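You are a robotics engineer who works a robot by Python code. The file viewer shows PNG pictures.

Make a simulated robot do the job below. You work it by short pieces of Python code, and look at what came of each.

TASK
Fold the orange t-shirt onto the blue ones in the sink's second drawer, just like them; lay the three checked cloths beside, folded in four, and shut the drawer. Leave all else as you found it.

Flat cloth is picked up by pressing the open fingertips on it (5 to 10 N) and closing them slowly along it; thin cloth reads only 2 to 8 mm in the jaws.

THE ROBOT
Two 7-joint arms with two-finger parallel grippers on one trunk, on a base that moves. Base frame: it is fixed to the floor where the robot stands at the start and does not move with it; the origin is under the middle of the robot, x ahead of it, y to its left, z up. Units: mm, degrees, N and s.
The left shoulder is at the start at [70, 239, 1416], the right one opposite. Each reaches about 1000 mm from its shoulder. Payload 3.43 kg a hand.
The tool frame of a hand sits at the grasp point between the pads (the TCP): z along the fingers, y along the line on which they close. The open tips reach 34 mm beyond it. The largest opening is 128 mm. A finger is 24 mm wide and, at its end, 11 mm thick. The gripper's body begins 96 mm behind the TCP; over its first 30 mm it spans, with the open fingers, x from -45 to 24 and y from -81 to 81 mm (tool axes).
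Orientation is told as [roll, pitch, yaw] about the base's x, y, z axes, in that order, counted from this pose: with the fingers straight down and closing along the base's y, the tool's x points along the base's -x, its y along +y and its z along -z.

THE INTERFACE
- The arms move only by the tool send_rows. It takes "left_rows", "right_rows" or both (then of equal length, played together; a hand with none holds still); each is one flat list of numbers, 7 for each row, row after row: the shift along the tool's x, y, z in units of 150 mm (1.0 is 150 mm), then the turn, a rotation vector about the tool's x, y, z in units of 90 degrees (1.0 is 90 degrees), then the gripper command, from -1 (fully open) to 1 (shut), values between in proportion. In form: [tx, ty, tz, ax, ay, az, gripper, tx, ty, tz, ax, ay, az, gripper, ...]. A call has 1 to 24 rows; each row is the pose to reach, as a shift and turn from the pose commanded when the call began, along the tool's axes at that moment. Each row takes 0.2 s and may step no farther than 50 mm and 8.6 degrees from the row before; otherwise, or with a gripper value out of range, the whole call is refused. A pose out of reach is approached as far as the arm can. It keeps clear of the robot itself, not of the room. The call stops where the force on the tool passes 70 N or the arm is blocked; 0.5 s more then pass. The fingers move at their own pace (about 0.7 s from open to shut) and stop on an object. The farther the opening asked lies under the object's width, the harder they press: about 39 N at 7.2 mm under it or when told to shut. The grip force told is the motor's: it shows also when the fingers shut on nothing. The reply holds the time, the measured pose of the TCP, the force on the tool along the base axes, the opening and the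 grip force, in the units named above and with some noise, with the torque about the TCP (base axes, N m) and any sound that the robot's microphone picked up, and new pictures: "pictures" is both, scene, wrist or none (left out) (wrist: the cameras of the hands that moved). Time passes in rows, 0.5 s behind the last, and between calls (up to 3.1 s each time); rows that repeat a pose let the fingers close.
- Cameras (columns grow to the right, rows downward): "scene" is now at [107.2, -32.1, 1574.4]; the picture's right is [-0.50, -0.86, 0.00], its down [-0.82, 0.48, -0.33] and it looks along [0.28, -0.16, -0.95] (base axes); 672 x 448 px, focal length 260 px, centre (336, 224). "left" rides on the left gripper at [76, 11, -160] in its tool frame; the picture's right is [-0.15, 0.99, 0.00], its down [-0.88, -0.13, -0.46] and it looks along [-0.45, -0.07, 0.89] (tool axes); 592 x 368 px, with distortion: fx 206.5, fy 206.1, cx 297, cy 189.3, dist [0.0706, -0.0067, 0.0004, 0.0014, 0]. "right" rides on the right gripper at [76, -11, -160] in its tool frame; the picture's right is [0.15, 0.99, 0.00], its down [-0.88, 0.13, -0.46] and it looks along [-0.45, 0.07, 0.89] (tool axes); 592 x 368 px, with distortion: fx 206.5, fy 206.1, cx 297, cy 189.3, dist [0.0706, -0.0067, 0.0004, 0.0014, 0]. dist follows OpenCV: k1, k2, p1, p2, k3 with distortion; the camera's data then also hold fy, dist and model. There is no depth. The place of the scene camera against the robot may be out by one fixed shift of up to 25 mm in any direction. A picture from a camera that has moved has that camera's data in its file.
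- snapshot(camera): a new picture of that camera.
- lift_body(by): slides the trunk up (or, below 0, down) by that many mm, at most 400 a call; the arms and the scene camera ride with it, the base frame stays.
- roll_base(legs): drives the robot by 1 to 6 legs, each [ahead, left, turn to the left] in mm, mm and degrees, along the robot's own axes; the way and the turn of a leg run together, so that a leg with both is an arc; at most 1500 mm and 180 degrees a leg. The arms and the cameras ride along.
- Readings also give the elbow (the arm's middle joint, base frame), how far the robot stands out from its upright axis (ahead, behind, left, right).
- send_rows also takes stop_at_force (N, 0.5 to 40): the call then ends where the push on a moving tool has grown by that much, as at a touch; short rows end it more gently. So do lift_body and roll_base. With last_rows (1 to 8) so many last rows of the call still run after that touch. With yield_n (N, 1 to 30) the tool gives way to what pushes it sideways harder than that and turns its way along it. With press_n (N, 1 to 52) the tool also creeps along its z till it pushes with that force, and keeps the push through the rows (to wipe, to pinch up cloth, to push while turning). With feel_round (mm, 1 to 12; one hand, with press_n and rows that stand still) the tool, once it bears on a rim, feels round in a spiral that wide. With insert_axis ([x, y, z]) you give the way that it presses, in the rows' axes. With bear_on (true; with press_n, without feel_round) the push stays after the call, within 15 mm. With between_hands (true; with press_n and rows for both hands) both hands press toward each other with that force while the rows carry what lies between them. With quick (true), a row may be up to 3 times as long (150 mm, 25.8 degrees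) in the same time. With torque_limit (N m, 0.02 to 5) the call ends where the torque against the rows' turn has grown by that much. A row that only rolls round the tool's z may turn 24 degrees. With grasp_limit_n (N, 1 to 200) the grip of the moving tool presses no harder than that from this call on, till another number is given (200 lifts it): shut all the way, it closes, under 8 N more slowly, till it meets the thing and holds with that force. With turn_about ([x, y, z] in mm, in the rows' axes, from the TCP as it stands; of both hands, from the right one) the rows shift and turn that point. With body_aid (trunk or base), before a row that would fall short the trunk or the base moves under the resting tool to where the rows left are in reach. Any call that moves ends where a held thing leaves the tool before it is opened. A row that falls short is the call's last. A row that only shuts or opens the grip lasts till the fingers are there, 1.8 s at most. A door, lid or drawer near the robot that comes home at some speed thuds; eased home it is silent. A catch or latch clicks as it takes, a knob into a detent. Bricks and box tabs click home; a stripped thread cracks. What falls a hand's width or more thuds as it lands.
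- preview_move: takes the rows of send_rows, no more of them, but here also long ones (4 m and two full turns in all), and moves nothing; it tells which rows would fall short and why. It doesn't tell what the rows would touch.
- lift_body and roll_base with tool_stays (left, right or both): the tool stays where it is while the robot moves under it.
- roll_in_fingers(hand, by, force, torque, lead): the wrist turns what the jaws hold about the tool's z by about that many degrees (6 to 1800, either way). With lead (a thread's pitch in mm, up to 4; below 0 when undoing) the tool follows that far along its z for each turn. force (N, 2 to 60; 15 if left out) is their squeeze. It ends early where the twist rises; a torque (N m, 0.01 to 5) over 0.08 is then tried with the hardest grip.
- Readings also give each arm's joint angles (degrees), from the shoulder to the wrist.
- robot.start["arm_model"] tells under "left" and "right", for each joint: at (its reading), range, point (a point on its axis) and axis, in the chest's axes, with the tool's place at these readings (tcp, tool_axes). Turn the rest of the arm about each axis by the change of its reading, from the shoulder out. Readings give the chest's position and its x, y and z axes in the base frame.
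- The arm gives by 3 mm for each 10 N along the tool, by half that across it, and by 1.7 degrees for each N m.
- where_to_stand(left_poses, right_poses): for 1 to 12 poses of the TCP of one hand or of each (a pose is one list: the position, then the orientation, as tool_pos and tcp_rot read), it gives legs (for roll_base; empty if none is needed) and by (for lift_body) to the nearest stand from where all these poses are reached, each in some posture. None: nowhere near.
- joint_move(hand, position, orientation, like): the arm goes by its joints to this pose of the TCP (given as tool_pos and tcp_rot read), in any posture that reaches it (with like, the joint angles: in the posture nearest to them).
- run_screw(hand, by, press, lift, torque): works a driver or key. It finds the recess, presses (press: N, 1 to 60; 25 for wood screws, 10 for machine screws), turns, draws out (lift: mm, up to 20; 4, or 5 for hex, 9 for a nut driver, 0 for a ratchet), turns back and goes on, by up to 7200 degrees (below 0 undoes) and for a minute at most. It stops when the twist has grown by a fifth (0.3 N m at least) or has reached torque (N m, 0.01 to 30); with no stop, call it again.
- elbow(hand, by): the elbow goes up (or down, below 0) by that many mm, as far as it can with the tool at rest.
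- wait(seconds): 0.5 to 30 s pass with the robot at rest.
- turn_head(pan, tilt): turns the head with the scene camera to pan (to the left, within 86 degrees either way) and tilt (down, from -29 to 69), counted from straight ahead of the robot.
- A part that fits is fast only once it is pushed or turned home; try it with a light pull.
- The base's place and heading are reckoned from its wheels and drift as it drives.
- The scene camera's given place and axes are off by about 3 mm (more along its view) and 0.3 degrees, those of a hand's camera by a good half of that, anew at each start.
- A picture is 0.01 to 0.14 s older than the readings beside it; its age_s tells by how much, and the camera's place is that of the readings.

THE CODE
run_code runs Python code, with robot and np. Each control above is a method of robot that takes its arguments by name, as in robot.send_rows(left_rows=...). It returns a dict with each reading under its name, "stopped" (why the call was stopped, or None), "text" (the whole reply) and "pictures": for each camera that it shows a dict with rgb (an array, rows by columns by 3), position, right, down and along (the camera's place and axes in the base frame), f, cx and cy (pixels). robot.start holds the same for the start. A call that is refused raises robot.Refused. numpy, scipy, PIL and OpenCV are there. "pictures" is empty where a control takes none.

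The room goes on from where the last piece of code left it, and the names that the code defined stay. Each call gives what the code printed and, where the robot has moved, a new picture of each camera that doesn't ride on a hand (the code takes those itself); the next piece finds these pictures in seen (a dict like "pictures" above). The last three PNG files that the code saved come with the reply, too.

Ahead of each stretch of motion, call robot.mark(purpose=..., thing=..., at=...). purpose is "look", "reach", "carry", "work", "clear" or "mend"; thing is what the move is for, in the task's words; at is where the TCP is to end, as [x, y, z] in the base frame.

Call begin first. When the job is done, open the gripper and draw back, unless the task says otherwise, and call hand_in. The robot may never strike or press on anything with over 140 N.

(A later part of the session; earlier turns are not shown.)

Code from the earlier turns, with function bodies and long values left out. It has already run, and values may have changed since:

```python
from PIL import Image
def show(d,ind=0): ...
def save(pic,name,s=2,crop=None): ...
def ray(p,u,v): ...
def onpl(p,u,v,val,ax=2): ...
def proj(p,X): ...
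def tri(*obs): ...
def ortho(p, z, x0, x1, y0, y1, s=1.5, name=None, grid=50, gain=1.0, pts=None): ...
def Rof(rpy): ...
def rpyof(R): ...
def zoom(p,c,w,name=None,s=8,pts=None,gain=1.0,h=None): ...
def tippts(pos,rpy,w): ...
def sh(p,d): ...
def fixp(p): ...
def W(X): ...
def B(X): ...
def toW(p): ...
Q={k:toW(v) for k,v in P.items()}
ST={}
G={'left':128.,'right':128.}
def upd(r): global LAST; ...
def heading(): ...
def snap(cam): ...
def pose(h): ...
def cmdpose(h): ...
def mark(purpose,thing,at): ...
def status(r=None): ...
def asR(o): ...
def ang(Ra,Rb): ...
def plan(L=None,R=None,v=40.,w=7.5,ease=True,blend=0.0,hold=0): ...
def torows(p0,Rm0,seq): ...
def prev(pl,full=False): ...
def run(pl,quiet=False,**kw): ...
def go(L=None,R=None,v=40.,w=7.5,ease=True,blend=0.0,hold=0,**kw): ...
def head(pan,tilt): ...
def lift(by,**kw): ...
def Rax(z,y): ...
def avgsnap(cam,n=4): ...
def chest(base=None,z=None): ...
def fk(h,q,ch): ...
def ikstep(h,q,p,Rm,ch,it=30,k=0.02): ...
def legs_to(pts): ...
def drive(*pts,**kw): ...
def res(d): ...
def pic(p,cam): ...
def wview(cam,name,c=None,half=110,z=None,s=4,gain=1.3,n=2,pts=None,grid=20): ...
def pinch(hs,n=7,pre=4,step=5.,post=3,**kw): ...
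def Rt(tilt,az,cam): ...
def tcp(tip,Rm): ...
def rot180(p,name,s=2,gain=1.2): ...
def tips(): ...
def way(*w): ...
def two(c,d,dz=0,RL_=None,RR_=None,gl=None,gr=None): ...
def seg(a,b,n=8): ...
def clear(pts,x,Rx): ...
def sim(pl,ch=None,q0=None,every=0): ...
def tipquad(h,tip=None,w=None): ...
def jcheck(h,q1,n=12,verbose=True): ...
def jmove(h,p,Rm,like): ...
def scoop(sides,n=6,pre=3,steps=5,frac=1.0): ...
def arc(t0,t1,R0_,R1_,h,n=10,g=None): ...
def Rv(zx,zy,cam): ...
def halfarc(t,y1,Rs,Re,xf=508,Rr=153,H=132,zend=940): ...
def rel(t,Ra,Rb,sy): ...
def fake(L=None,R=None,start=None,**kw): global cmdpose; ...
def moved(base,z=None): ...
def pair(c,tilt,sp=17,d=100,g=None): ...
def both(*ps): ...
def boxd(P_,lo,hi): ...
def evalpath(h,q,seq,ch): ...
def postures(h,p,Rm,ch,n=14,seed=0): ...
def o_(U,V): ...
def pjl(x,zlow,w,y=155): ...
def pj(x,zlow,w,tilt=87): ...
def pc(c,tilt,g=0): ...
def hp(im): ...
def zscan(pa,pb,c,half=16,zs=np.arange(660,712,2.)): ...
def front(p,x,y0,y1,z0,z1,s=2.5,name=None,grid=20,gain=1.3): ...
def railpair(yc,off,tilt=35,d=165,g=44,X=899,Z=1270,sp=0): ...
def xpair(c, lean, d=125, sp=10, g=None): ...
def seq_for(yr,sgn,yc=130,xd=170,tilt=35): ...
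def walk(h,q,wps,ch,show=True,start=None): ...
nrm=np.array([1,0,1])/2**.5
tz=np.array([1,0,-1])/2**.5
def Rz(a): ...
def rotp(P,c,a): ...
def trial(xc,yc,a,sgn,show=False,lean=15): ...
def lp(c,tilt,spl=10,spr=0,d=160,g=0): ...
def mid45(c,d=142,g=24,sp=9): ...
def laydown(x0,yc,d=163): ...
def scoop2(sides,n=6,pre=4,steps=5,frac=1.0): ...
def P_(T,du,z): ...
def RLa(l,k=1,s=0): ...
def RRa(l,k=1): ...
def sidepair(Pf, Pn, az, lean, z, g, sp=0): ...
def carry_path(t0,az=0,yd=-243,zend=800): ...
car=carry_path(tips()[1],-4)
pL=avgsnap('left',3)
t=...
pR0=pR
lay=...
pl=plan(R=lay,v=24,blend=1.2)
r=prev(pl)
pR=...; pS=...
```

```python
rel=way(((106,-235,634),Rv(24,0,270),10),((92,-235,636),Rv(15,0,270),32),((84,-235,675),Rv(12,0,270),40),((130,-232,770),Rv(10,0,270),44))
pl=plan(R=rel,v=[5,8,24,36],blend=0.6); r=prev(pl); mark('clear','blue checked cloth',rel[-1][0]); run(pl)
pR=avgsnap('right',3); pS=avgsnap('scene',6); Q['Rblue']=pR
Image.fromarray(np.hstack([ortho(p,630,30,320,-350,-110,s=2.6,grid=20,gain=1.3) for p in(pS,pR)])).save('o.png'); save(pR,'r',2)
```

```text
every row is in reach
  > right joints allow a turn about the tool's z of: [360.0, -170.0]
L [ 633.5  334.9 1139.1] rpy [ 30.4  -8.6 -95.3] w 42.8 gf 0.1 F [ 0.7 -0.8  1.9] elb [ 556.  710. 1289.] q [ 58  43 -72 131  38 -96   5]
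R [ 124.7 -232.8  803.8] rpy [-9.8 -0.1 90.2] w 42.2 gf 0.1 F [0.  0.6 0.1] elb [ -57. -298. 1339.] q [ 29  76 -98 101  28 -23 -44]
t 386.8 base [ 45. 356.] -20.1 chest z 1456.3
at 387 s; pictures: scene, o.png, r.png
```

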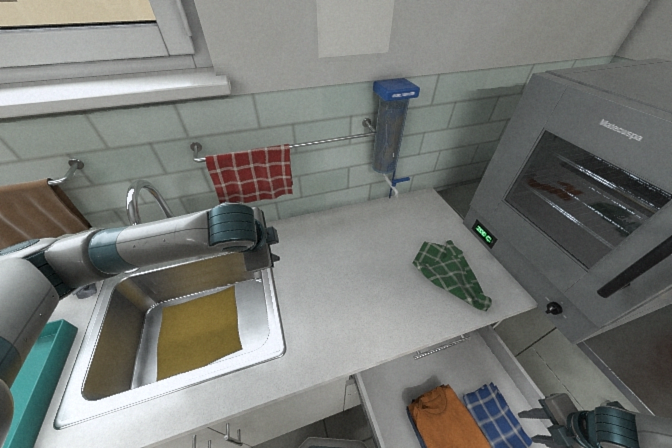

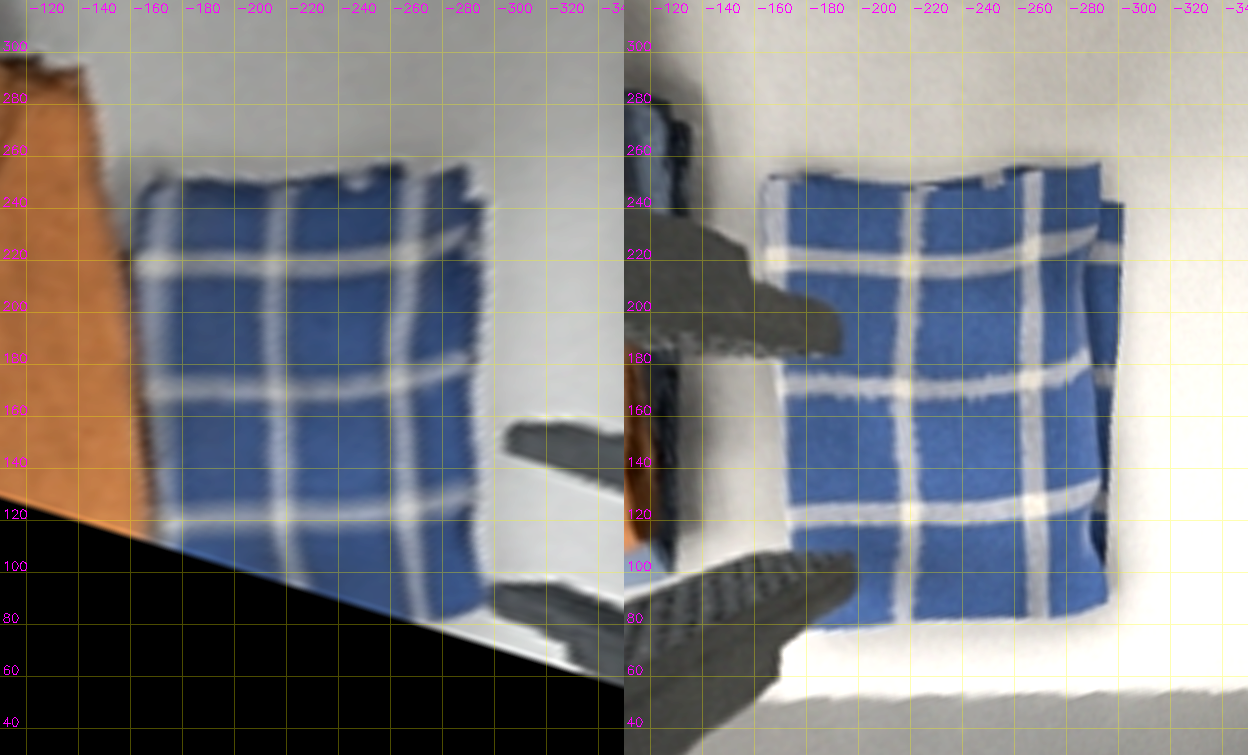

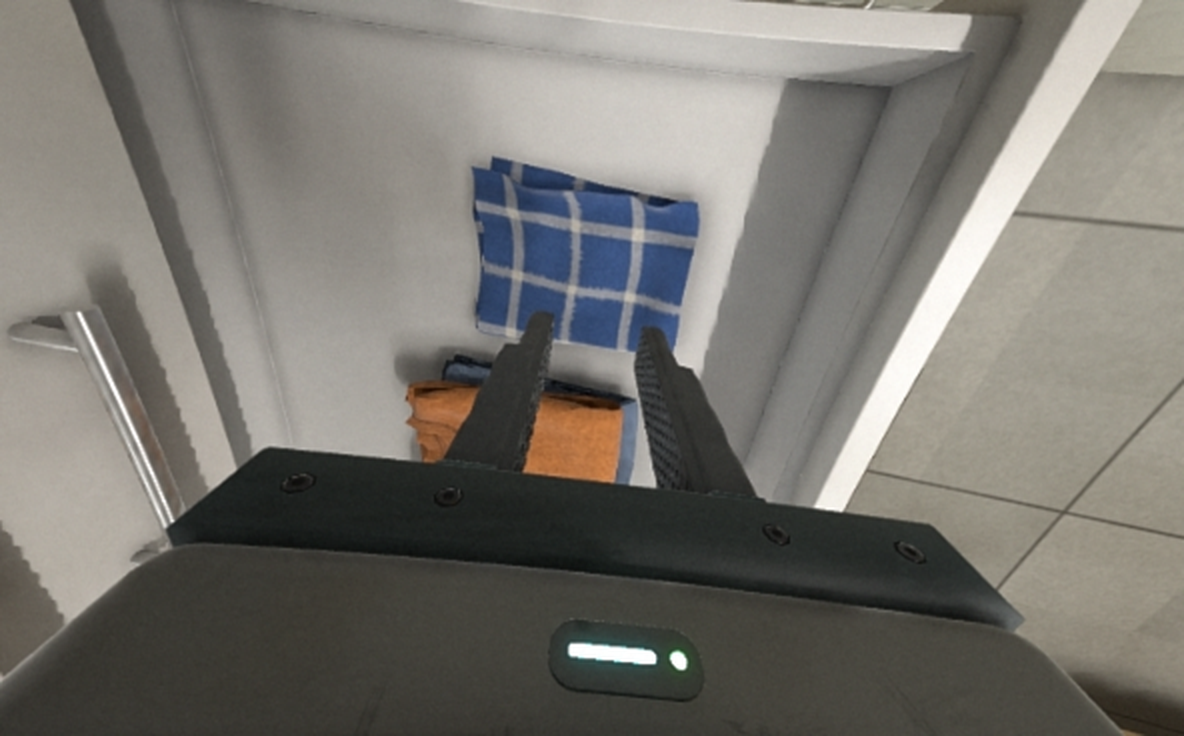

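```python
pg=railpair(346,19+50,45,X=896.5,Z=1271,d=160)
Rw_=way(((200,-200,900),Rv(6,0,270),44),((300,-115,1010),Rv(2,2,270),44),((480,40,1075),Rv(14,0,270),44),((700,190,1210),Rv(38,0,270),44))+[pg[1]]
l0=cmdpose('left')+(44,)
Lw=[l0,l0,(l0[0]+[10,30,10],l0[1],44),(tcp((760,410,1225),pair((0,0,0),42,8)[0][1]),pair((0,0,0),42,8)[0][1],44),pg[0]]
pl=plan(L=Lw,R=Rw_,v=44,blend=1.3); sim(pl,every=4); r=prev(pl)
if 'every row is in reach' in r['text']:
    mark('reach','red checked cloth',pg[1][0]); run(pl)
    pL=avgsnap('left',4); pR=avgsnap('right',4); Q['Lb']=pL; Q['Rb']=pR
    pts=[[896.5,y,1271] for y in range(200,520,20)]
    a=zoom(pL,(290,160),150,None,s=5,gain=1.3,pts=pts,h=160); b=zoom(pR,(306,160),150,None,s=5,gain=1.3,pts=pts,h=160)
    Image.fromarray(np.hstack([a,b])).save('o.png')
```

```text
l 0 [ 634.  335. 1139.] err 0 0 elb [ 556.  708. 1288.] sw 390 [ 58  43 -72 130  38 -95   4]
l 4 [ 634.  335. 1139.] err 0 0 elb [ 556.  708. 1288.] sw 390 [ 58  43 -72 130  38 -95   4]
l 8 [ 636.  341. 1141.] err 0 0 elb [ 554.  715. 1291.] sw 389 [ 58  44 -72 130  38 -95   4]
l 12 [ 646.  363. 1151.] err 0 0 elb [ 548.  739. 1304.] sw 385 [ 59  47 -71 131  41 -93   2]
l 16 [ 696.  393. 1205.] err 0 0 elb [ 548.  763. 1338.] sw 392 [ 63  52 -68 130  41 -92  -3]
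l 20 [ 764.  417. 1267.] err 0 0 elb [ 554.  769. 1370.] sw 430 [ 69  53 -66 123  42 -91 -11]
l 24 [ 848.  426. 1320.] err 0 0 elb [ 577.  736. 1399.] sw 508 [ 77  49 -66 108  42 -92 -20]
  max err 1 clear {}
r 0 [ 135. -228.  823.] err 0 0 elb [ -56. -302. 1348.] sw 527 [  32   77 -100  104   33  -26  -47]
r 4 [ 224. -177.  963.] err 0 0 elb [ -43. -312. 1387.] sw 424 [ 49  80 -94 124  53 -55 -55]
r 8 [ 334.  -84. 1057.] err 0 0 elb [  68. -311. 1359.] sw 386 [ 61  66 -86 131  64 -77 -43]
r 12 [ 460.   28. 1105.] err 0 0 elb [ 222. -256. 1331.] sw 406 [ 67  44 -83 127  60 -86 -28]
r 16 [ 587.  124. 1180.] err 0 0 elb [ 331. -178. 1347.] sw 457 [ 73  27 -81 118  52 -88 -22]
r 20 [ 720.  208. 1257.] err 0 0 elb [ 406.  -83. 1384.] sw 552 [ 79  11 -79  99  45 -83 -25]
r 24 [ 848.  266. 1320.] err 0 0 elb [ 449.   27. 1431.] sw 674 [ 86  -5 -77  68  45 -72 -36]
  max err 0 clear {'ovenhandle': 61, 'oven': 81}
  arm-arm axis dist 160
every row is in reach
  > left joints allow a turn about the tool's z of: [170.0, -280.0]
  > right joints allow a turn about the tool's z of: [180.0, -150.0]
L [ 848.8  429.3 1318.6] rpy [ 44.7  -0.2 -89.8] w 42.8 gf 0.1 F [ 0.1 -0.9  1.5] elb [ 576.  740. 1400.] q [ 77  49 -66 109  42 -93 -19]
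R [ 848.3  264.8 1319.7] rpy [-44.8  -0.1  89.6] w 42.2 gf 0.0 F [1.5 0.6 0.3] elb [ 448.   25. 1422.] q [ 84  -5 -74  70  43 -75 -36]
t 394.5 base [ 45. 356.] -20.1 chest z 1455.3
at 395 s; pictures: scene, o.png
```

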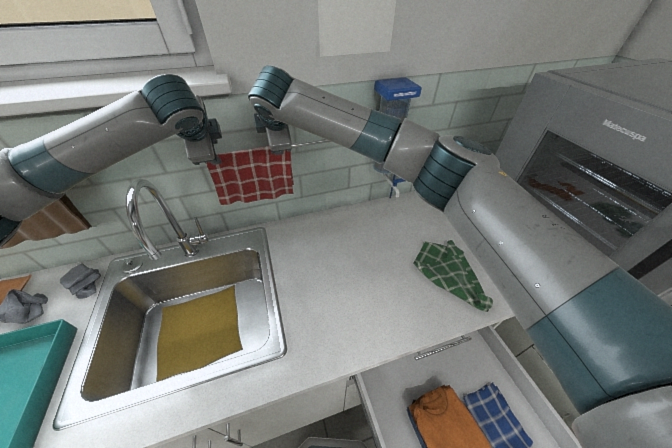

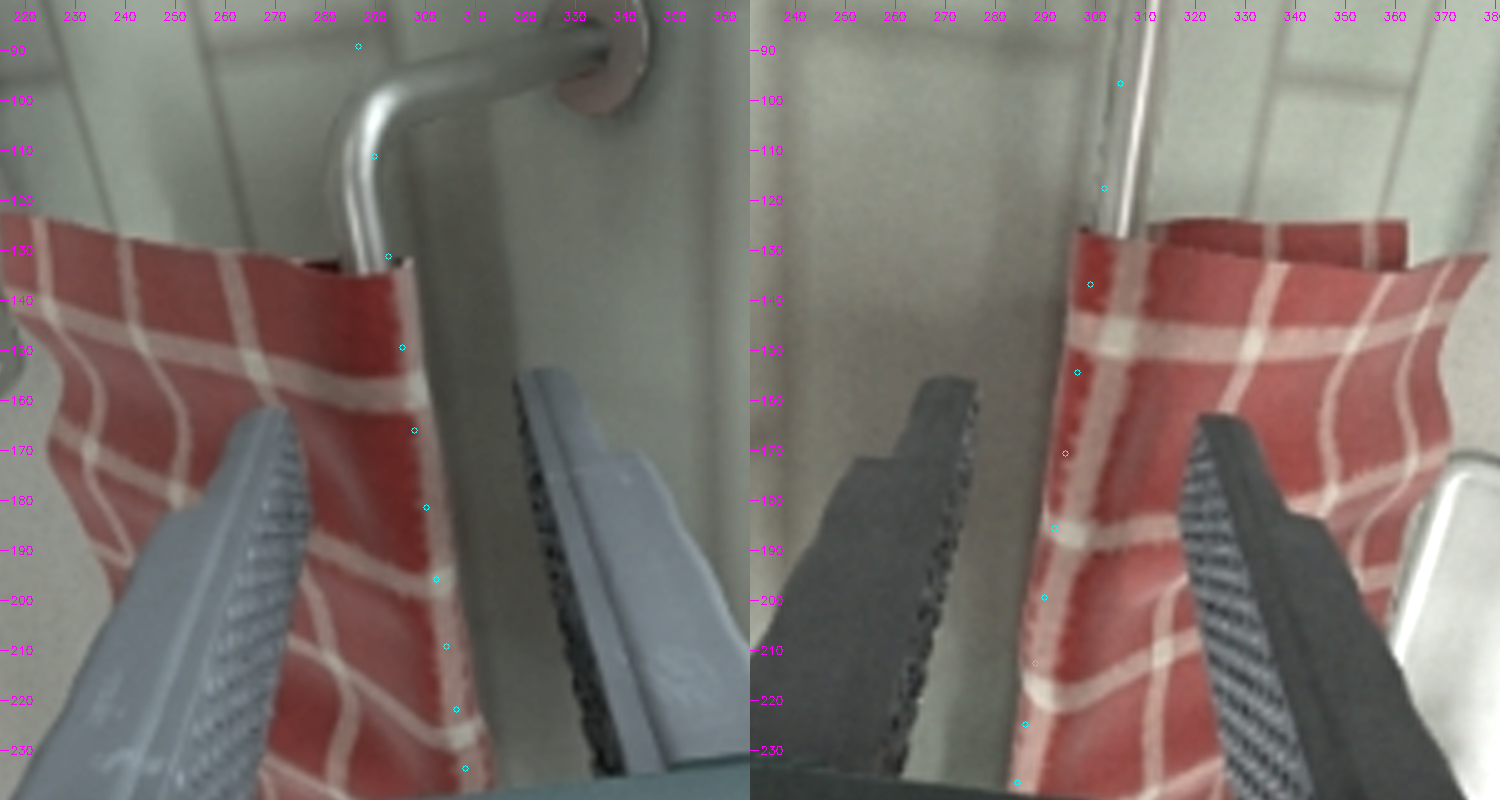

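```python
g=railpair(346,0,45,X=896.5,Z=1271,d=160)
cL=g[0][0]+(1529.4-1532.65)*nrm; cR=g[1][0]+(1531-1532.65)*nrm   # rail axis at each hand
cL=cL-3*tz
RLr,RRr=g[0][1],g[1][1]
mark('reach','red checked cloth',cR-14*tz)
r=go(L=[(cL-11*tz,RLr,30),(cL-11*tz-4*nrm,RLr,20)],R=[(cR-14*tz,RRr,30),(cR-14*tz+4*nrm,RRr,20)],v=[22,3],hold=1)
pL=avgsnap('left',3); pR=avgsnap('right',3)
Image.fromarray(np.hstack([zoom(pL,(295,165),100,None,s=7,gain=1.4),zoom(pR,(300,165),100,None,s=7,gain=1.4)])).save('o.png')
```

```text
> left joints allow a turn about the tool's z of: [180.0, -280.0]
  > right joints allow a turn about the tool's z of: [180.0, -140.0]
L [ 880.9  425.8 1277.1] rpy [ 45.    0.2 -90.2] w 20.1 gf 0.1 F [ 0.4 -1.6  1.5] elb [ 576.  730. 1380.] q [ 74  48 -68 103  39 -86 -22]
R [ 887.   266.  1281.1] rpy [-45.2   0.4  90.2] w 20.7 gf 2.1 F [-2.5  0.9 -1.9] elb [ 451.   57. 1407.] q [ 82  -9 -75  57  42 -67 -42]
t 395.9 base [ 45. 356.] -20.1 chest z 1455.2
at 397 s; pictures: scene, o.png
```

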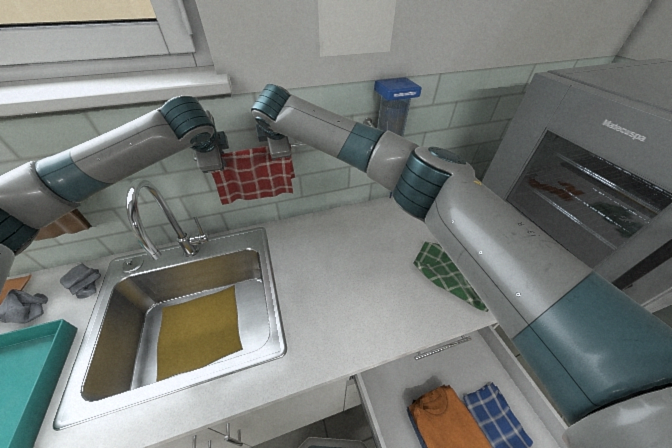

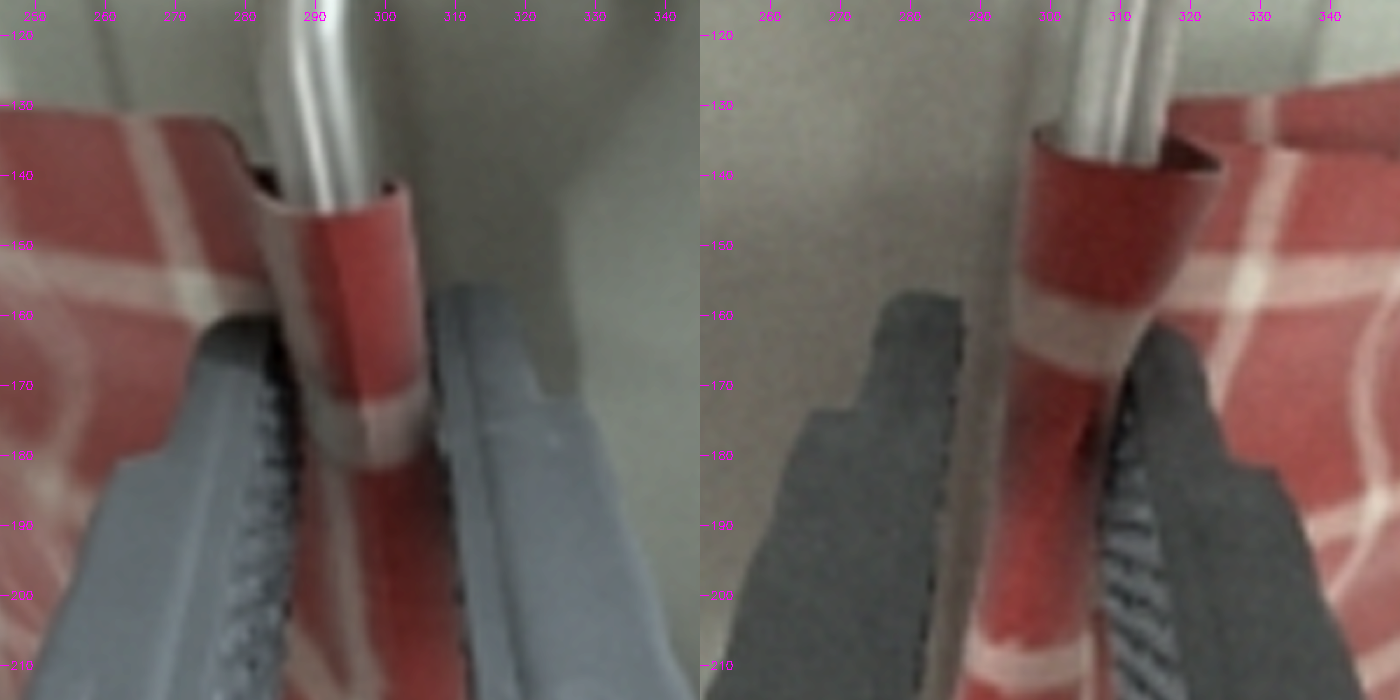

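```python
pl_,pr_=pose('left')[0],pose('right')[0]
l1=pl_-1.9*nrm; r1=pr_-7.4*nrm
mark('work','red checked cloth',r1+14*tz)
r=go(L=[(l1,RLr,20),(l1+7*tz,RLr,20)],R=[(r1,RRr,20),(r1+14*tz,RRr,20)],v=[4,4],ease=False)
pL=avgsnap('left',3); pR=avgsnap('right',3)
Image.fromarray(np.hstack([zoom(pL,(295,175),100,None,s=7,gain=1.4),zoom(pR,(300,175),100,None,s=7,gain=1.4)])).save('o.png')
```

```text
> left joints allow a turn about the tool's z of: [180.0, -280.0]
  > right joints allow a turn about the tool's z of: [180.0, -140.0]
L [ 885.4  425.9 1271.4] rpy [ 45.2  -0.1 -89.6] w 20.1 gf 2.3 F [ 2.9 -0.7  4.3] elb [ 576.  729. 1377.] q [ 73  47 -68 102  38 -86 -21]
R [ 893.4  266.  1268.1] rpy [-45.2   0.   90.2] w 20.4 gf 0.1 F [0.9 0.4 1.2] elb [ 451.   61. 1404.] q [ 82 -10 -77  55  42 -64 -42]
t 400.0 base [ 45. 356.] -20.1 chest z 1455.5
at 401 s; pictures: scene, o.png
```

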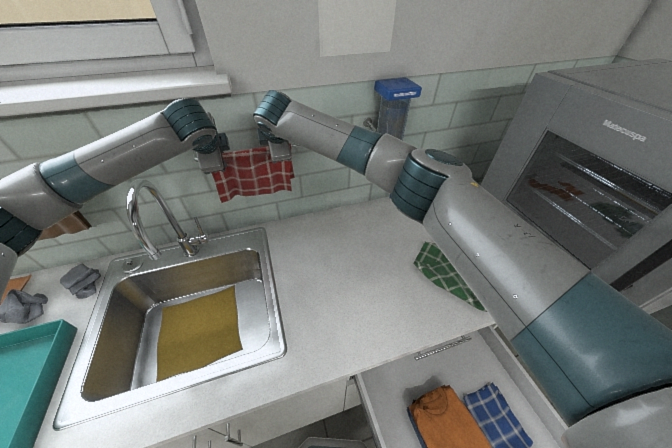

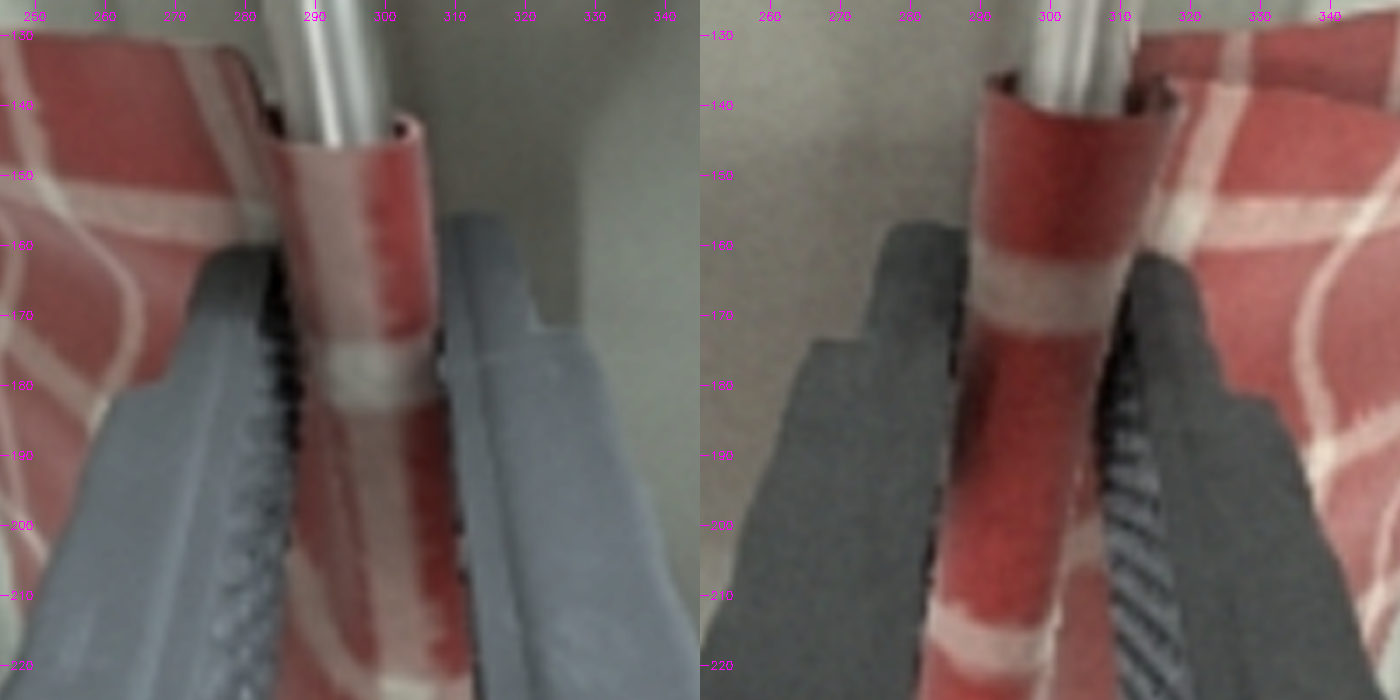

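```python
pr_=pose('right')[0]; r1=pr_+6.5*nrm
mark('work','red checked cloth',r1-15*tz)
r=go(R=[(r1,RRr,20),(r1-15*tz,RRr,20)],v=[4,5],ease=False)
pL=avgsnap('left',3); pR=avgsnap('right',3)
Image.fromarray(np.hstack([zoom(pL,(295,175),100,None,s=7,gain=1.4),zoom(pR,(300,175),100,None,s=7,gain=1.4)])).save('o.png')
```

```text
> right joints allow a turn about the tool's z of: [180.0, -140.0]
L [ 885.5  425.8 1271.3] rpy [ 45.2  -0.1 -89.6] w 20.1 gf 2.0 F [ 3.  -0.8  4.2] elb [ 576.  729. 1377.] q [ 73  47 -68 102  38 -86 -21]
R [ 886.6  265.4 1281.6] rpy [-44.5   0.   89.6] w 21.1 gf 2.8 F [-1.   0.2 -3.9] elb [ 451.   57. 1411.] q [ 83  -9 -76  57  43 -67 -41]
t 402.4 base [ 45. 356.] -20.1 chest z 1455.5
at 403 s; pictures: scene, o.png
```

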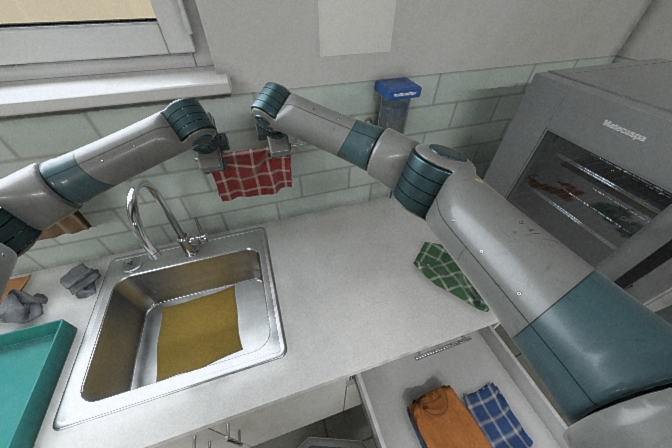

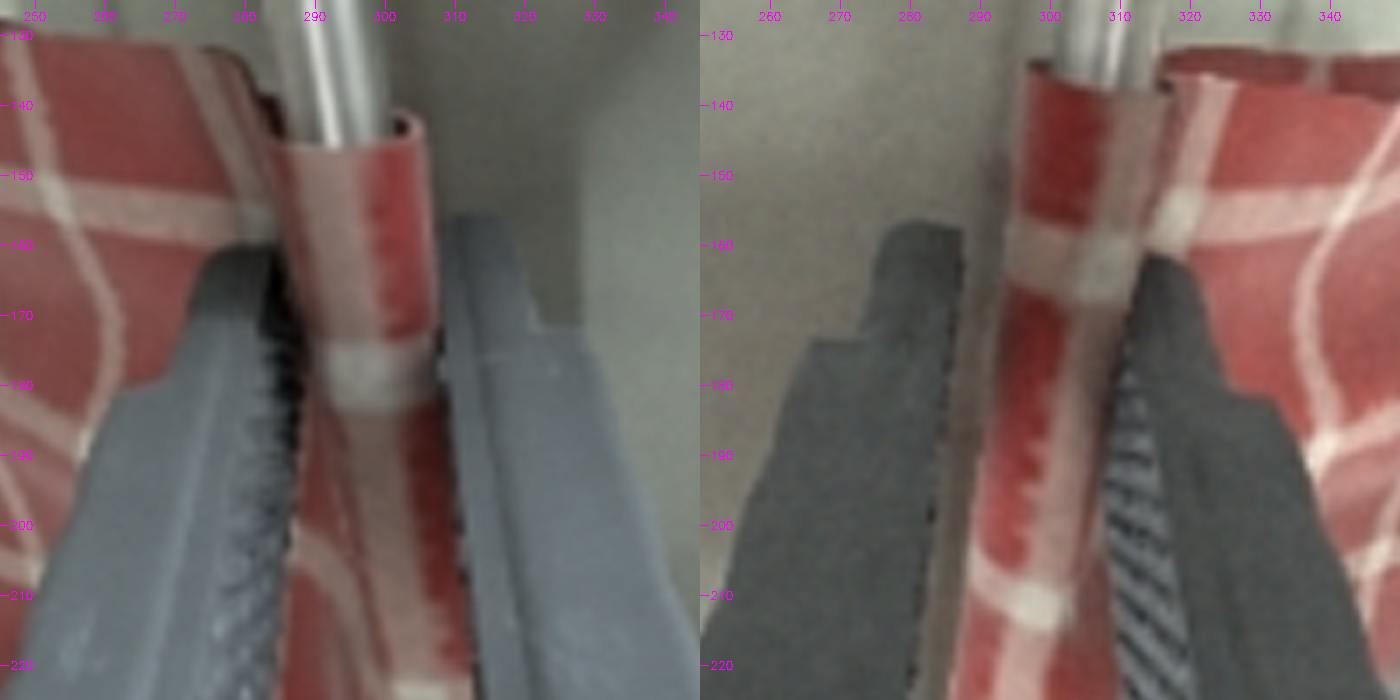

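```python
def raw(dy,ws): 
    o=[]
    for i,w in enumerate(ws): o+=[0,dy*min(1,(i+1)/2)/150,0,0,0,0,1-2*w/128]
    return o
print(torows(np.zeros(3),np.eye(3),[(np.zeros(3),np.eye(3),20.)]))
r=upd(robot.send_rows(left_rows=raw(4.2,[17,13,0,0,0]),right_rows=raw(5.2,[17,13,0,0,0]),grasp_limit_n=10)); G['left']=G['right']=0; status(r)
mark('carry','red checked cloth',pose('right')[0]-52*tz)
if max(np.linalg.norm(ST[h+'_wrist_force']) for h in('left','right'))<9:
    w={'left':[(pose('left')[0]-38*tz,RLr,0),(pose('left')[0]-60*tz,RLr,0)],'right':[(pose('right')[0]-29*tz,RRr,0),(pose('right')[0]-52*tz,RRr,0)]}
    r=go(L=w['left'],R=w['right'],v=[3.4,10],ease=False)
pL=avgsnap('left',3); pR=avgsnap('right',3)
Image.fromarray(np.hstack([zoom(pL,(295,160),120,None,s=6,gain=1.4),zoom(pR,(300,160),120,None,s=6,gain=1.4)])).save('o.png')
```

```text
[0.0, 0.0, 0.0, 0.0, 0.0, 0.0, 0.6875]
  > left joints allow a turn about the tool's z of: [180.0, -280.0]
  > right joints allow a turn about the tool's z of: [180.0, -140.0]
L [ 887.5  425.9 1273.1] rpy [ 45.3  -0.3 -89.5] w 14.3 gf 7.9 F [-0.6 -0.9  4.1] elb [ 577.  728. 1378.] q [ 73  47 -67 102  38 -86 -21]
R [ 884.1  265.2 1279.6] rpy [-44.7   0.   89.9] w 14.3 gf 10.7 F [ 2.1 -0.5  1.5] elb [ 451.   54. 1409.] q [ 82  -9 -76  58  43 -67 -41]
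t 404.1 base [ 45. 356.] -20.1 chest z 1455.6
  > left joints allow a turn about the tool's z of: [170.0, -280.0]
  > right joints allow a turn about the tool's z of: [180.0, -150.0]
L [ 845.   424.6 1316.7] rpy [ 45.    0.2 -90.4] w 10.5 gf 5.8 F [ 1.  -1.1  1.3] elb [ 576.  738. 1400.] q [ 77  49 -67 110  42 -93 -19]
R [ 846.7  265.7 1316.4] rpy [-45.2  -0.1  90.1] w 10.2 gf 7.4 F [ 1.4 -0.2  0. ] elb [ 447.   21. 1419.] q [ 84  -4 -75  71  43 -74 -36]
t 408.4 base [ 45. 356.] -20.1 chest z 1455.5
at 410 s; pictures: scene, o.png
```

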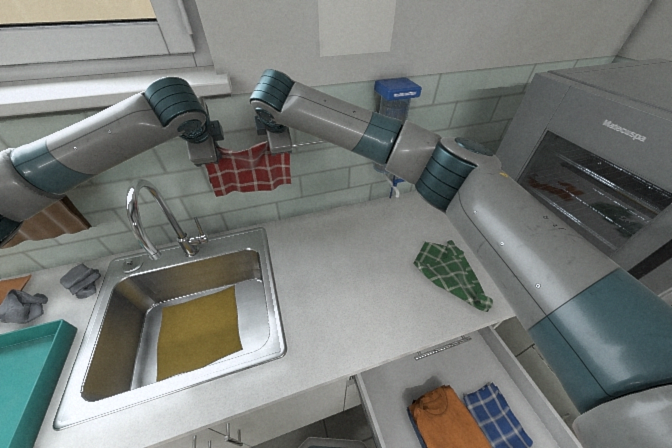

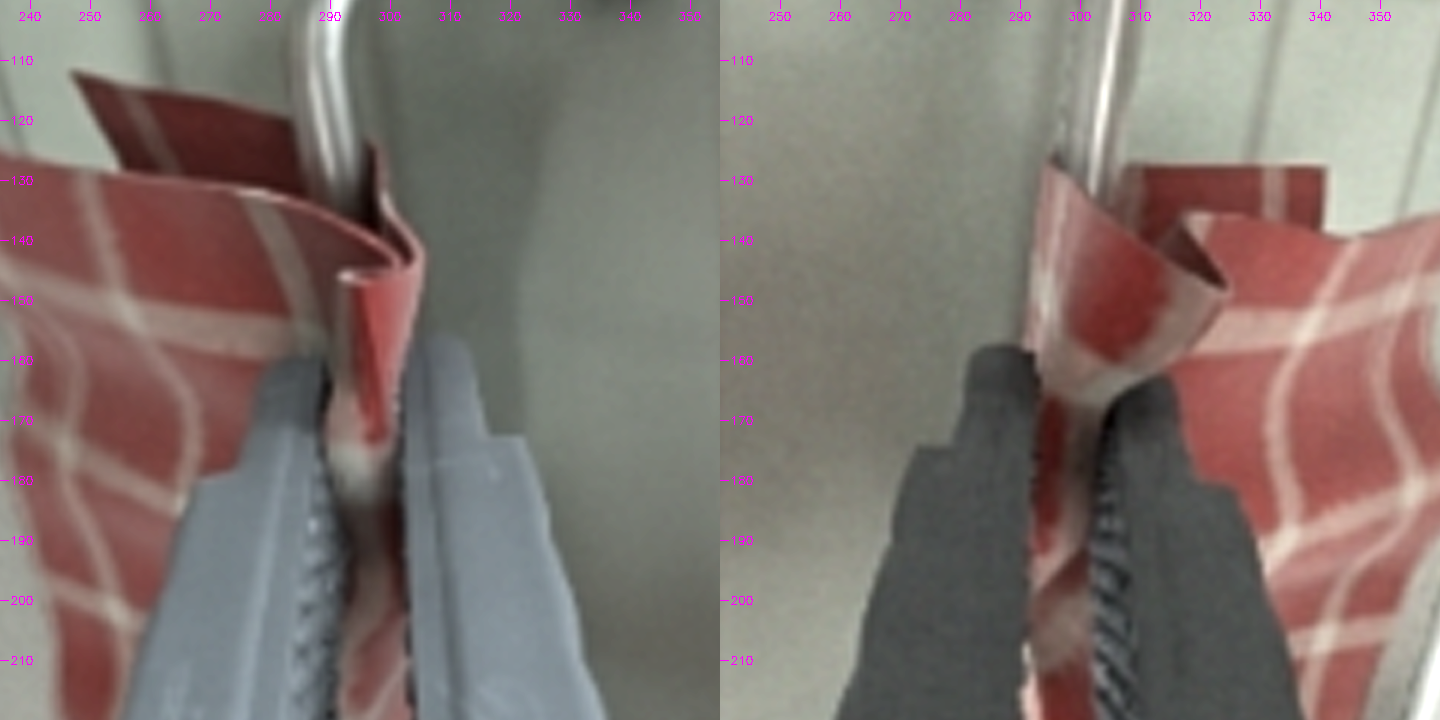

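```python
def deep(P,dl): return [(P[0][0]+dl*P[0][1][:,2],P[0][1],P[0][2]),P[1]]
car=[deep(p,8) for p in [lp((805,335,1325),47,3),lp((725,285,1285),45,8),lp((695,215,1190),33,10),lp((690,195,1090),24,10)]]
pl=plan(**both(*car),v=34,blend=1.2); sim(pl); r=prev(pl)
if 'every row is in reach' in r['text']:
    mark('carry','red checked cloth',[500,115,950]); run(pl,grasp_limit_n=200)
    pL=avgsnap('left',2); pR=avgsnap('right',2); pS=avgsnap('scene',3)
    a=zoom(pL,(280,150),160,None,s=4,gain=1.3); b=zoom(pR,(316,150),160,None,s=4,gain=1.3)
    Image.fromarray(np.hstack([a,b])).save('o.png'); zoom(pS,proj(pS,[690,195,1020]),130,'z',s=6,gain=1.3,h=110)
```

```text
l 12 [ 680.  280. 1113.] err 0 0 elb [ 574.  655. 1276.] sw 475 [ 60  35 -71 115  43 -91  -1]
  max err 0 clear {'tap': 92}
r 12 [ 676.  115. 1121.] err 0 0 elb [ 355. -137. 1317.] sw 561 [ 69  20 -79  97  52 -81 -36]
  max err 0 clear {}
  arm-arm axis dist 161
every row is in reach
  > left joints allow a turn about the tool's z of: [210.0, -240.0]
  > right joints allow a turn about the tool's z of: [260.0, -150.0]
L [ 679.1  280.5 1113.8] rpy [ 24.2  -9.3 -93.9] w 7.5 gf 26.3 F [-0.3  0.2  0.8] elb [ 569.  657. 1279.] q [ 60  36 -71 115  43 -91  -1]
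R [ 675.8  116.2 1120.9] rpy [-23.9   0.1  90. ] w 7.8 gf 28.7 F [0.3 0.5 0.2] elb [ 354. -138. 1321.] q [ 70  20 -80  97  52 -81 -35]
t 414.2 base [ 45. 356.] -20.1 chest z 1455.6
at 415 s; pictures: scene, o.png, z.png
```

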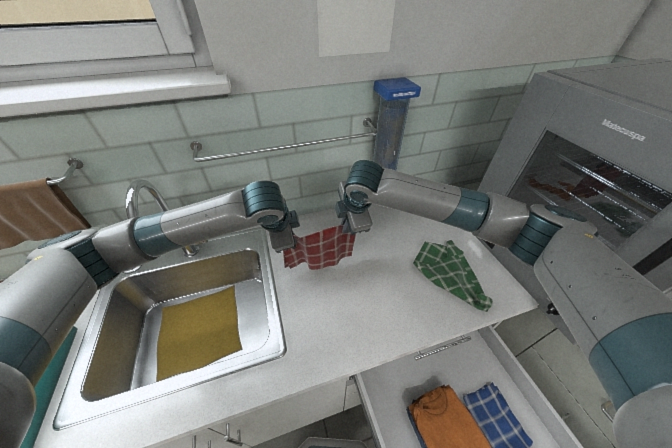

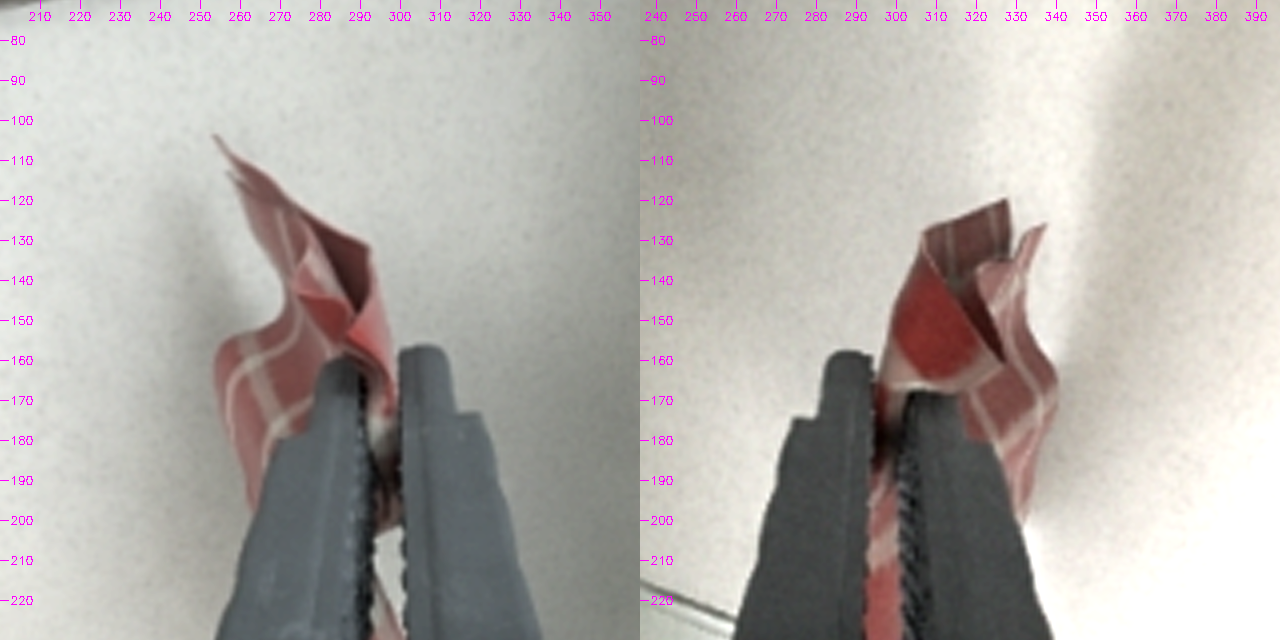

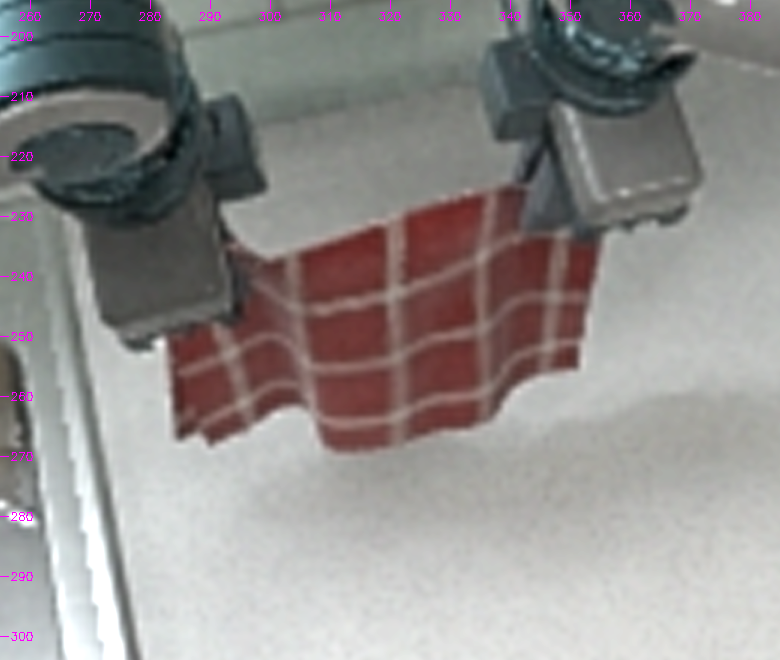

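```python
x0=690; yc=195; d=171
pl=plan(**both(deep(lp((x0-12,yc,1066),24,10,0,d),6),deep(lp((x0-85,yc,985),27,8,0,d),4),deep(lp((x0-160,yc,935),30,6,0,d),2),lp((x0-188,yc,923),30,5,0,d)),v=[14,24,24,24],blend=1.0)
r=prev(pl)
if 'every row is in reach' in r['text']:
    run(pl)
    pL=avgsnap('left',2); pR=avgsnap('right',2); pS=avgsnap('scene',3)
    Image.fromarray(np.hstack([ortho(p,915,450,720,40,350,s=1.6,grid=50,gain=1.3) for p in(pS,pL,pR)])).save('o.png')
```

```text
every row is in reach
  > left joints allow a turn about the tool's z of: [240.0, -210.0]
  > right joints allow a turn about the tool's z of: [230.0, -210.0]
L [485.8 283.1 952. ] rpy [ 30.3  -4.1 -92.7] w 7.8 gf 27.0 F [ 0.3 -1.8  0.7] elb [ 481.  622. 1146.] q [  39   26  -89  124    9 -102   17]
R [485.1 109.8 951.8] rpy [-30.1  -0.3  90. ] w 7.8 gf 28.1 F [1.  1.3 0.4] elb [ 209. -188. 1202.] q [ 47  34 -91 119  18 -75 -18]
t 417.9 base [ 45. 356.] -20.1 chest z 1455.6
at 418 s; pictures: scene, o.png
```

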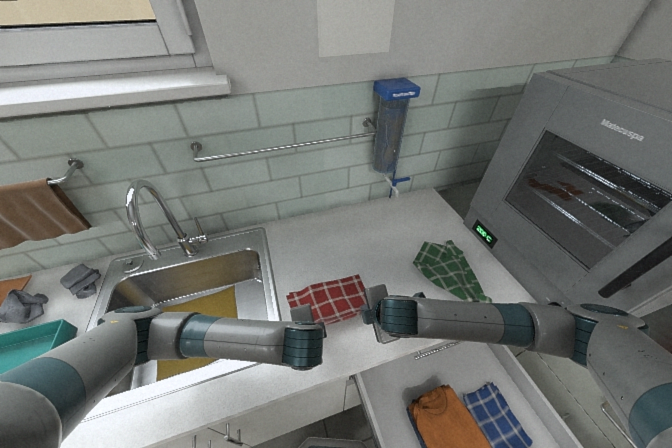

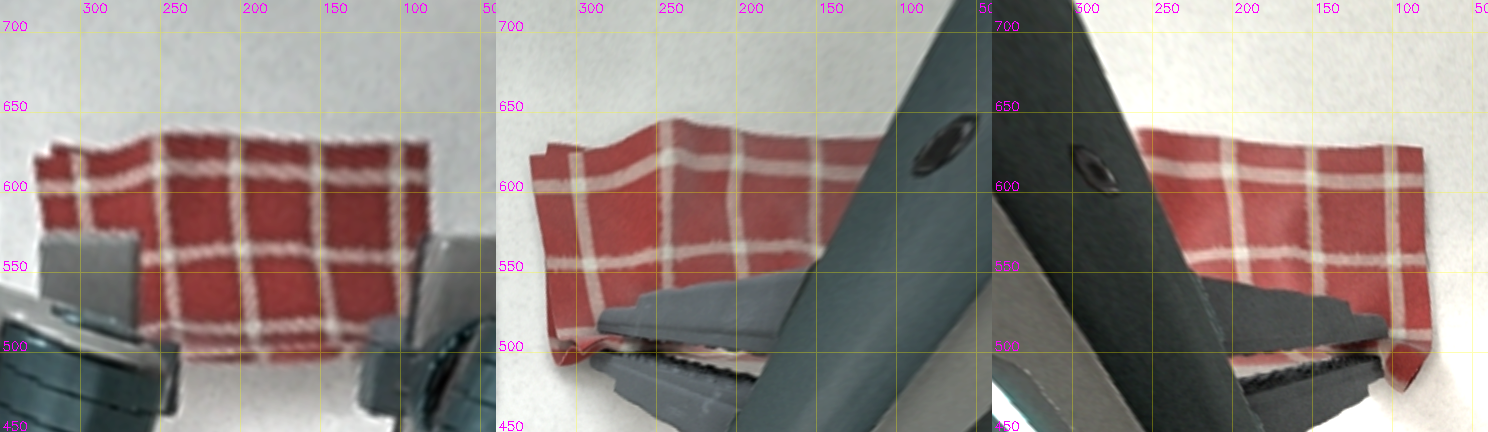

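```python
a=lp((490,195,926),28,5,0,171,20); b=lp((468,195,928),24,5,0,171,24); c=lp((462,195,962),14,5,0,171,30)
m=mid45((510,255,992),150,38,8)
d=sidepair((606,305),(486,303),2,-2.2,958,43,sp=0)
pl=plan(**both(a,b,c,m,d),v=[6,11,24,32,32],blend=0.6); sim(pl); r=prev(pl)
if 'every row is in reach' in r['text']:
    mark('reach','red checked cloth',d[1][0]); run(pl)
    pL=avgsnap('left',3); pR=avgsnap('right',3); pS=avgsnap('scene',4)
    Image.fromarray(np.hstack([ortho(p,914,420,680,40,370,s=2.2,grid=50,gain=1.35) for p in(pL,pR)])).save('o.png')
    Image.fromarray(np.hstack([ortho(pL,913,550,680,240,370,s=5,grid=20,gain=1.4,pts=tipquad('left')),ortho(pR,913,430,560,240,370,s=5,grid=20,gain=1.2,pts=tipquad('right'))])).save('z.png')
```

```text
l 18 [606. 306. 992.] err 0 0 elb [ 570.  649. 1273.] sw 530 [ 60  34 -84 103  63 -83 -89]
  max err 0 clear {'tap': 91, 'counter': 72}
r 18 [486. 304. 992.] err 0 0 elb [ 318.   30. 1148.] sw 551 [  43    0  -73   99   42 -110   61]
  max err 1 clear {'ovenhandle': 109, 'counter': 71}
  arm-arm axis dist 120
every row is in reach
  > left joints allow a turn about the tool's z of: [90.0, -160.0]
  > right joints allow a turn about the tool's z of: [110.0, -150.0]
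L [606.2 307.7 991.8] rpy [   2.2   -0.2 -178. ] w 42.5 gf 0.1 F [-0.8 -0.2 -0.2] elb [ 571.  651. 1279.] q [ 61  35 -86 104  64 -82 -88]
R [486.1 305.6 991.5] rpy [-2.5  0.1  1.6] w 43.2 gf 0.0 F [-0.6  0.   0.4] elb [ 351.    6. 1193.] q [  52    2  -84  100   52 -102   70]
t 422.3 base [ 45. 356.] -20.1 chest z 1455.3
at 422 s; pictures: scene, o.png, z.png
```

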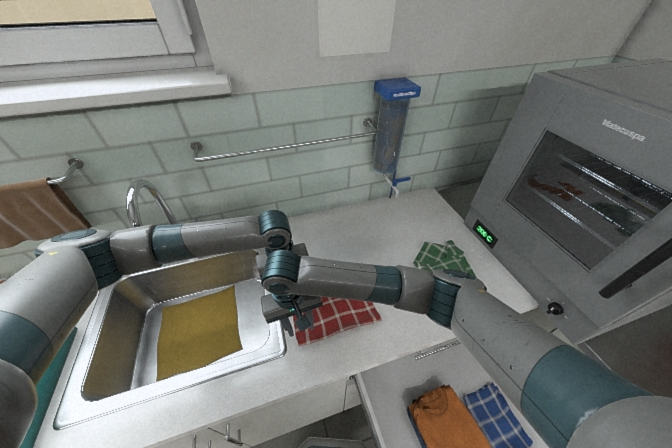

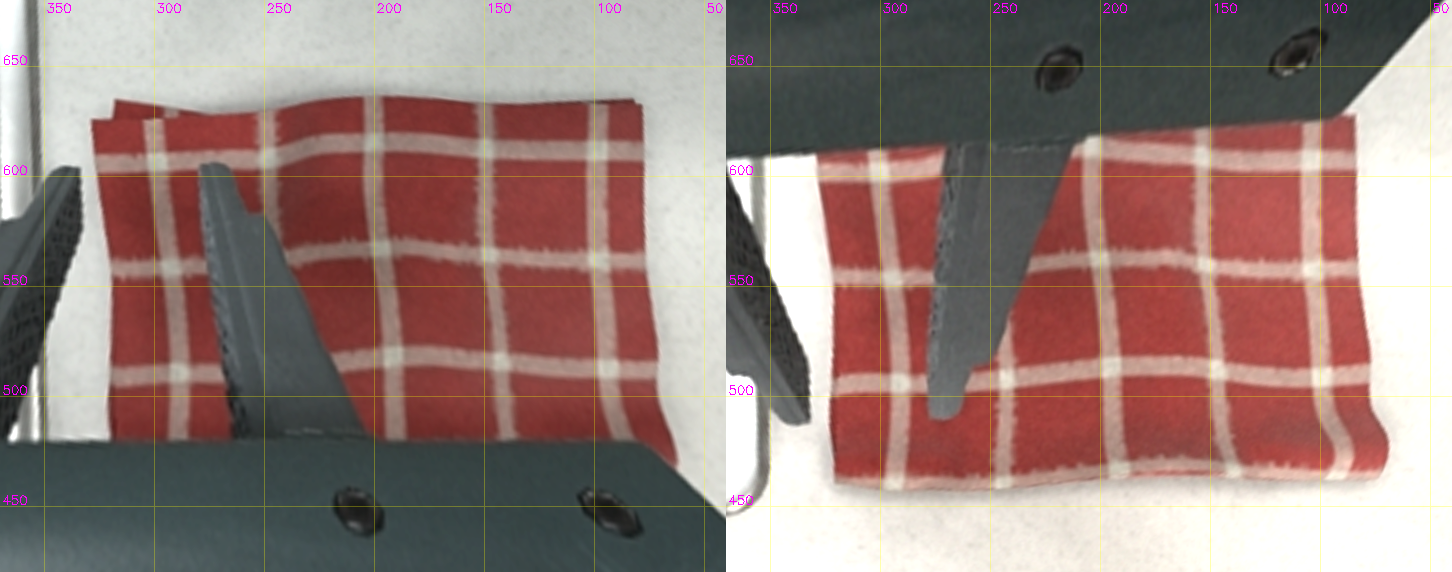

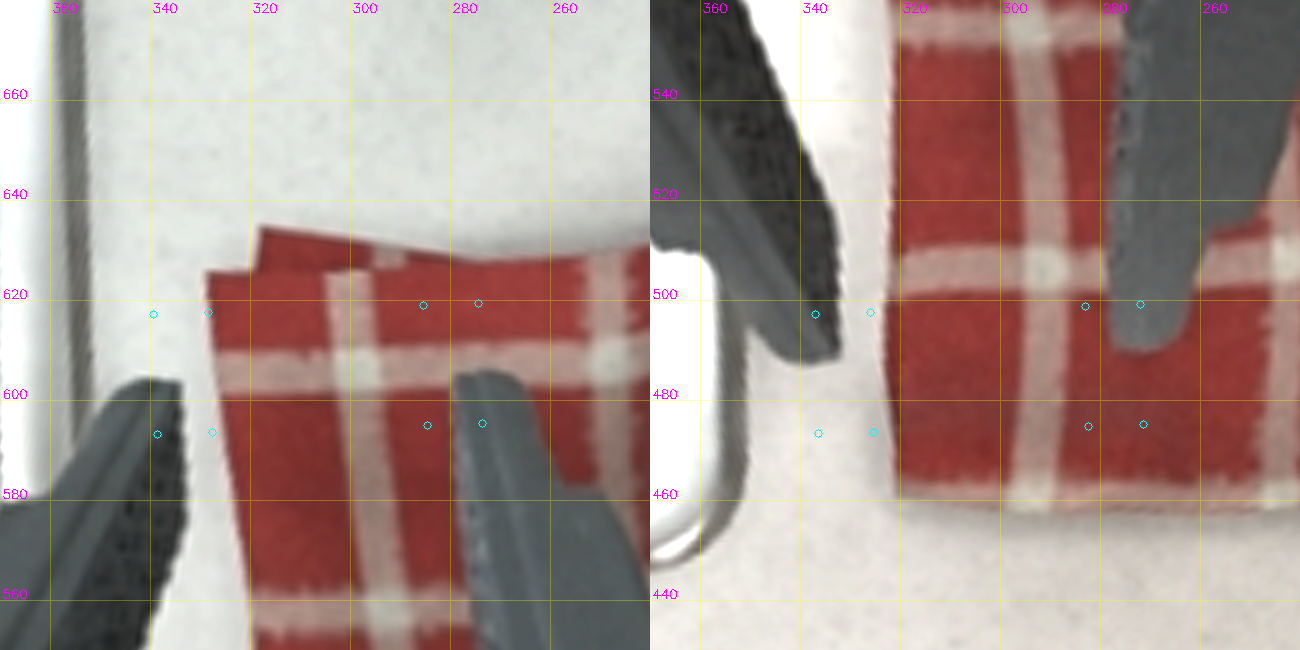

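```python
d=sidepair((608,309.5),(486,306),2,-2.2,917,43); d[1]=(d[1][0],d[1][1],41)
pl=plan(**both(d),v=18); r=prev(pl); mark('reach','red checked cloth',d[1][0]); run(pl,quiet=True)
r=scoop2({'left':1,'right':-1},n=7,steps=6)
pL=avgsnap('left',2); pR=avgsnap('right',2)
Image.fromarray(np.hstack([zoom(pL,(295,150),130,None,s=5.5,gain=1.5),zoom(pR,(300,150),130,None,s=5.5,gain=1.3)])).save('o.png')
```

```text
every row is in reach
touch {'left': (array([607.8, 309.4, 911.6]), np.float64(8.1)), 'right': (array([486.9, 306. , 911.5]), np.float64(7.2))}
  > left joints allow a turn about the tool's z of: [90.0, -170.0]
  > right joints allow a turn about the tool's z of: [140.0, -150.0]
L [608.6 290.6 946.4] rpy [   2.1    0.2 -177.8] w 8.8 gf 39.1 F [-0.7  1.9  6.9] elb [ 564.  627. 1255.] q [ 58  31 -87  98  61 -78 -90]
R [487.9 289.5 946. ] rpy [-2.1 -0.2  2.4] w 6.1 gf 9.3 F [-0.1  2.2  6.7] elb [ 335.   -6. 1177.] q [ 49   4 -85  96  48 -96  66]
t 426.6 base [ 45. 356.] -20.1 chest z 1455.4
at 427 s; pictures: scene, o.png
```

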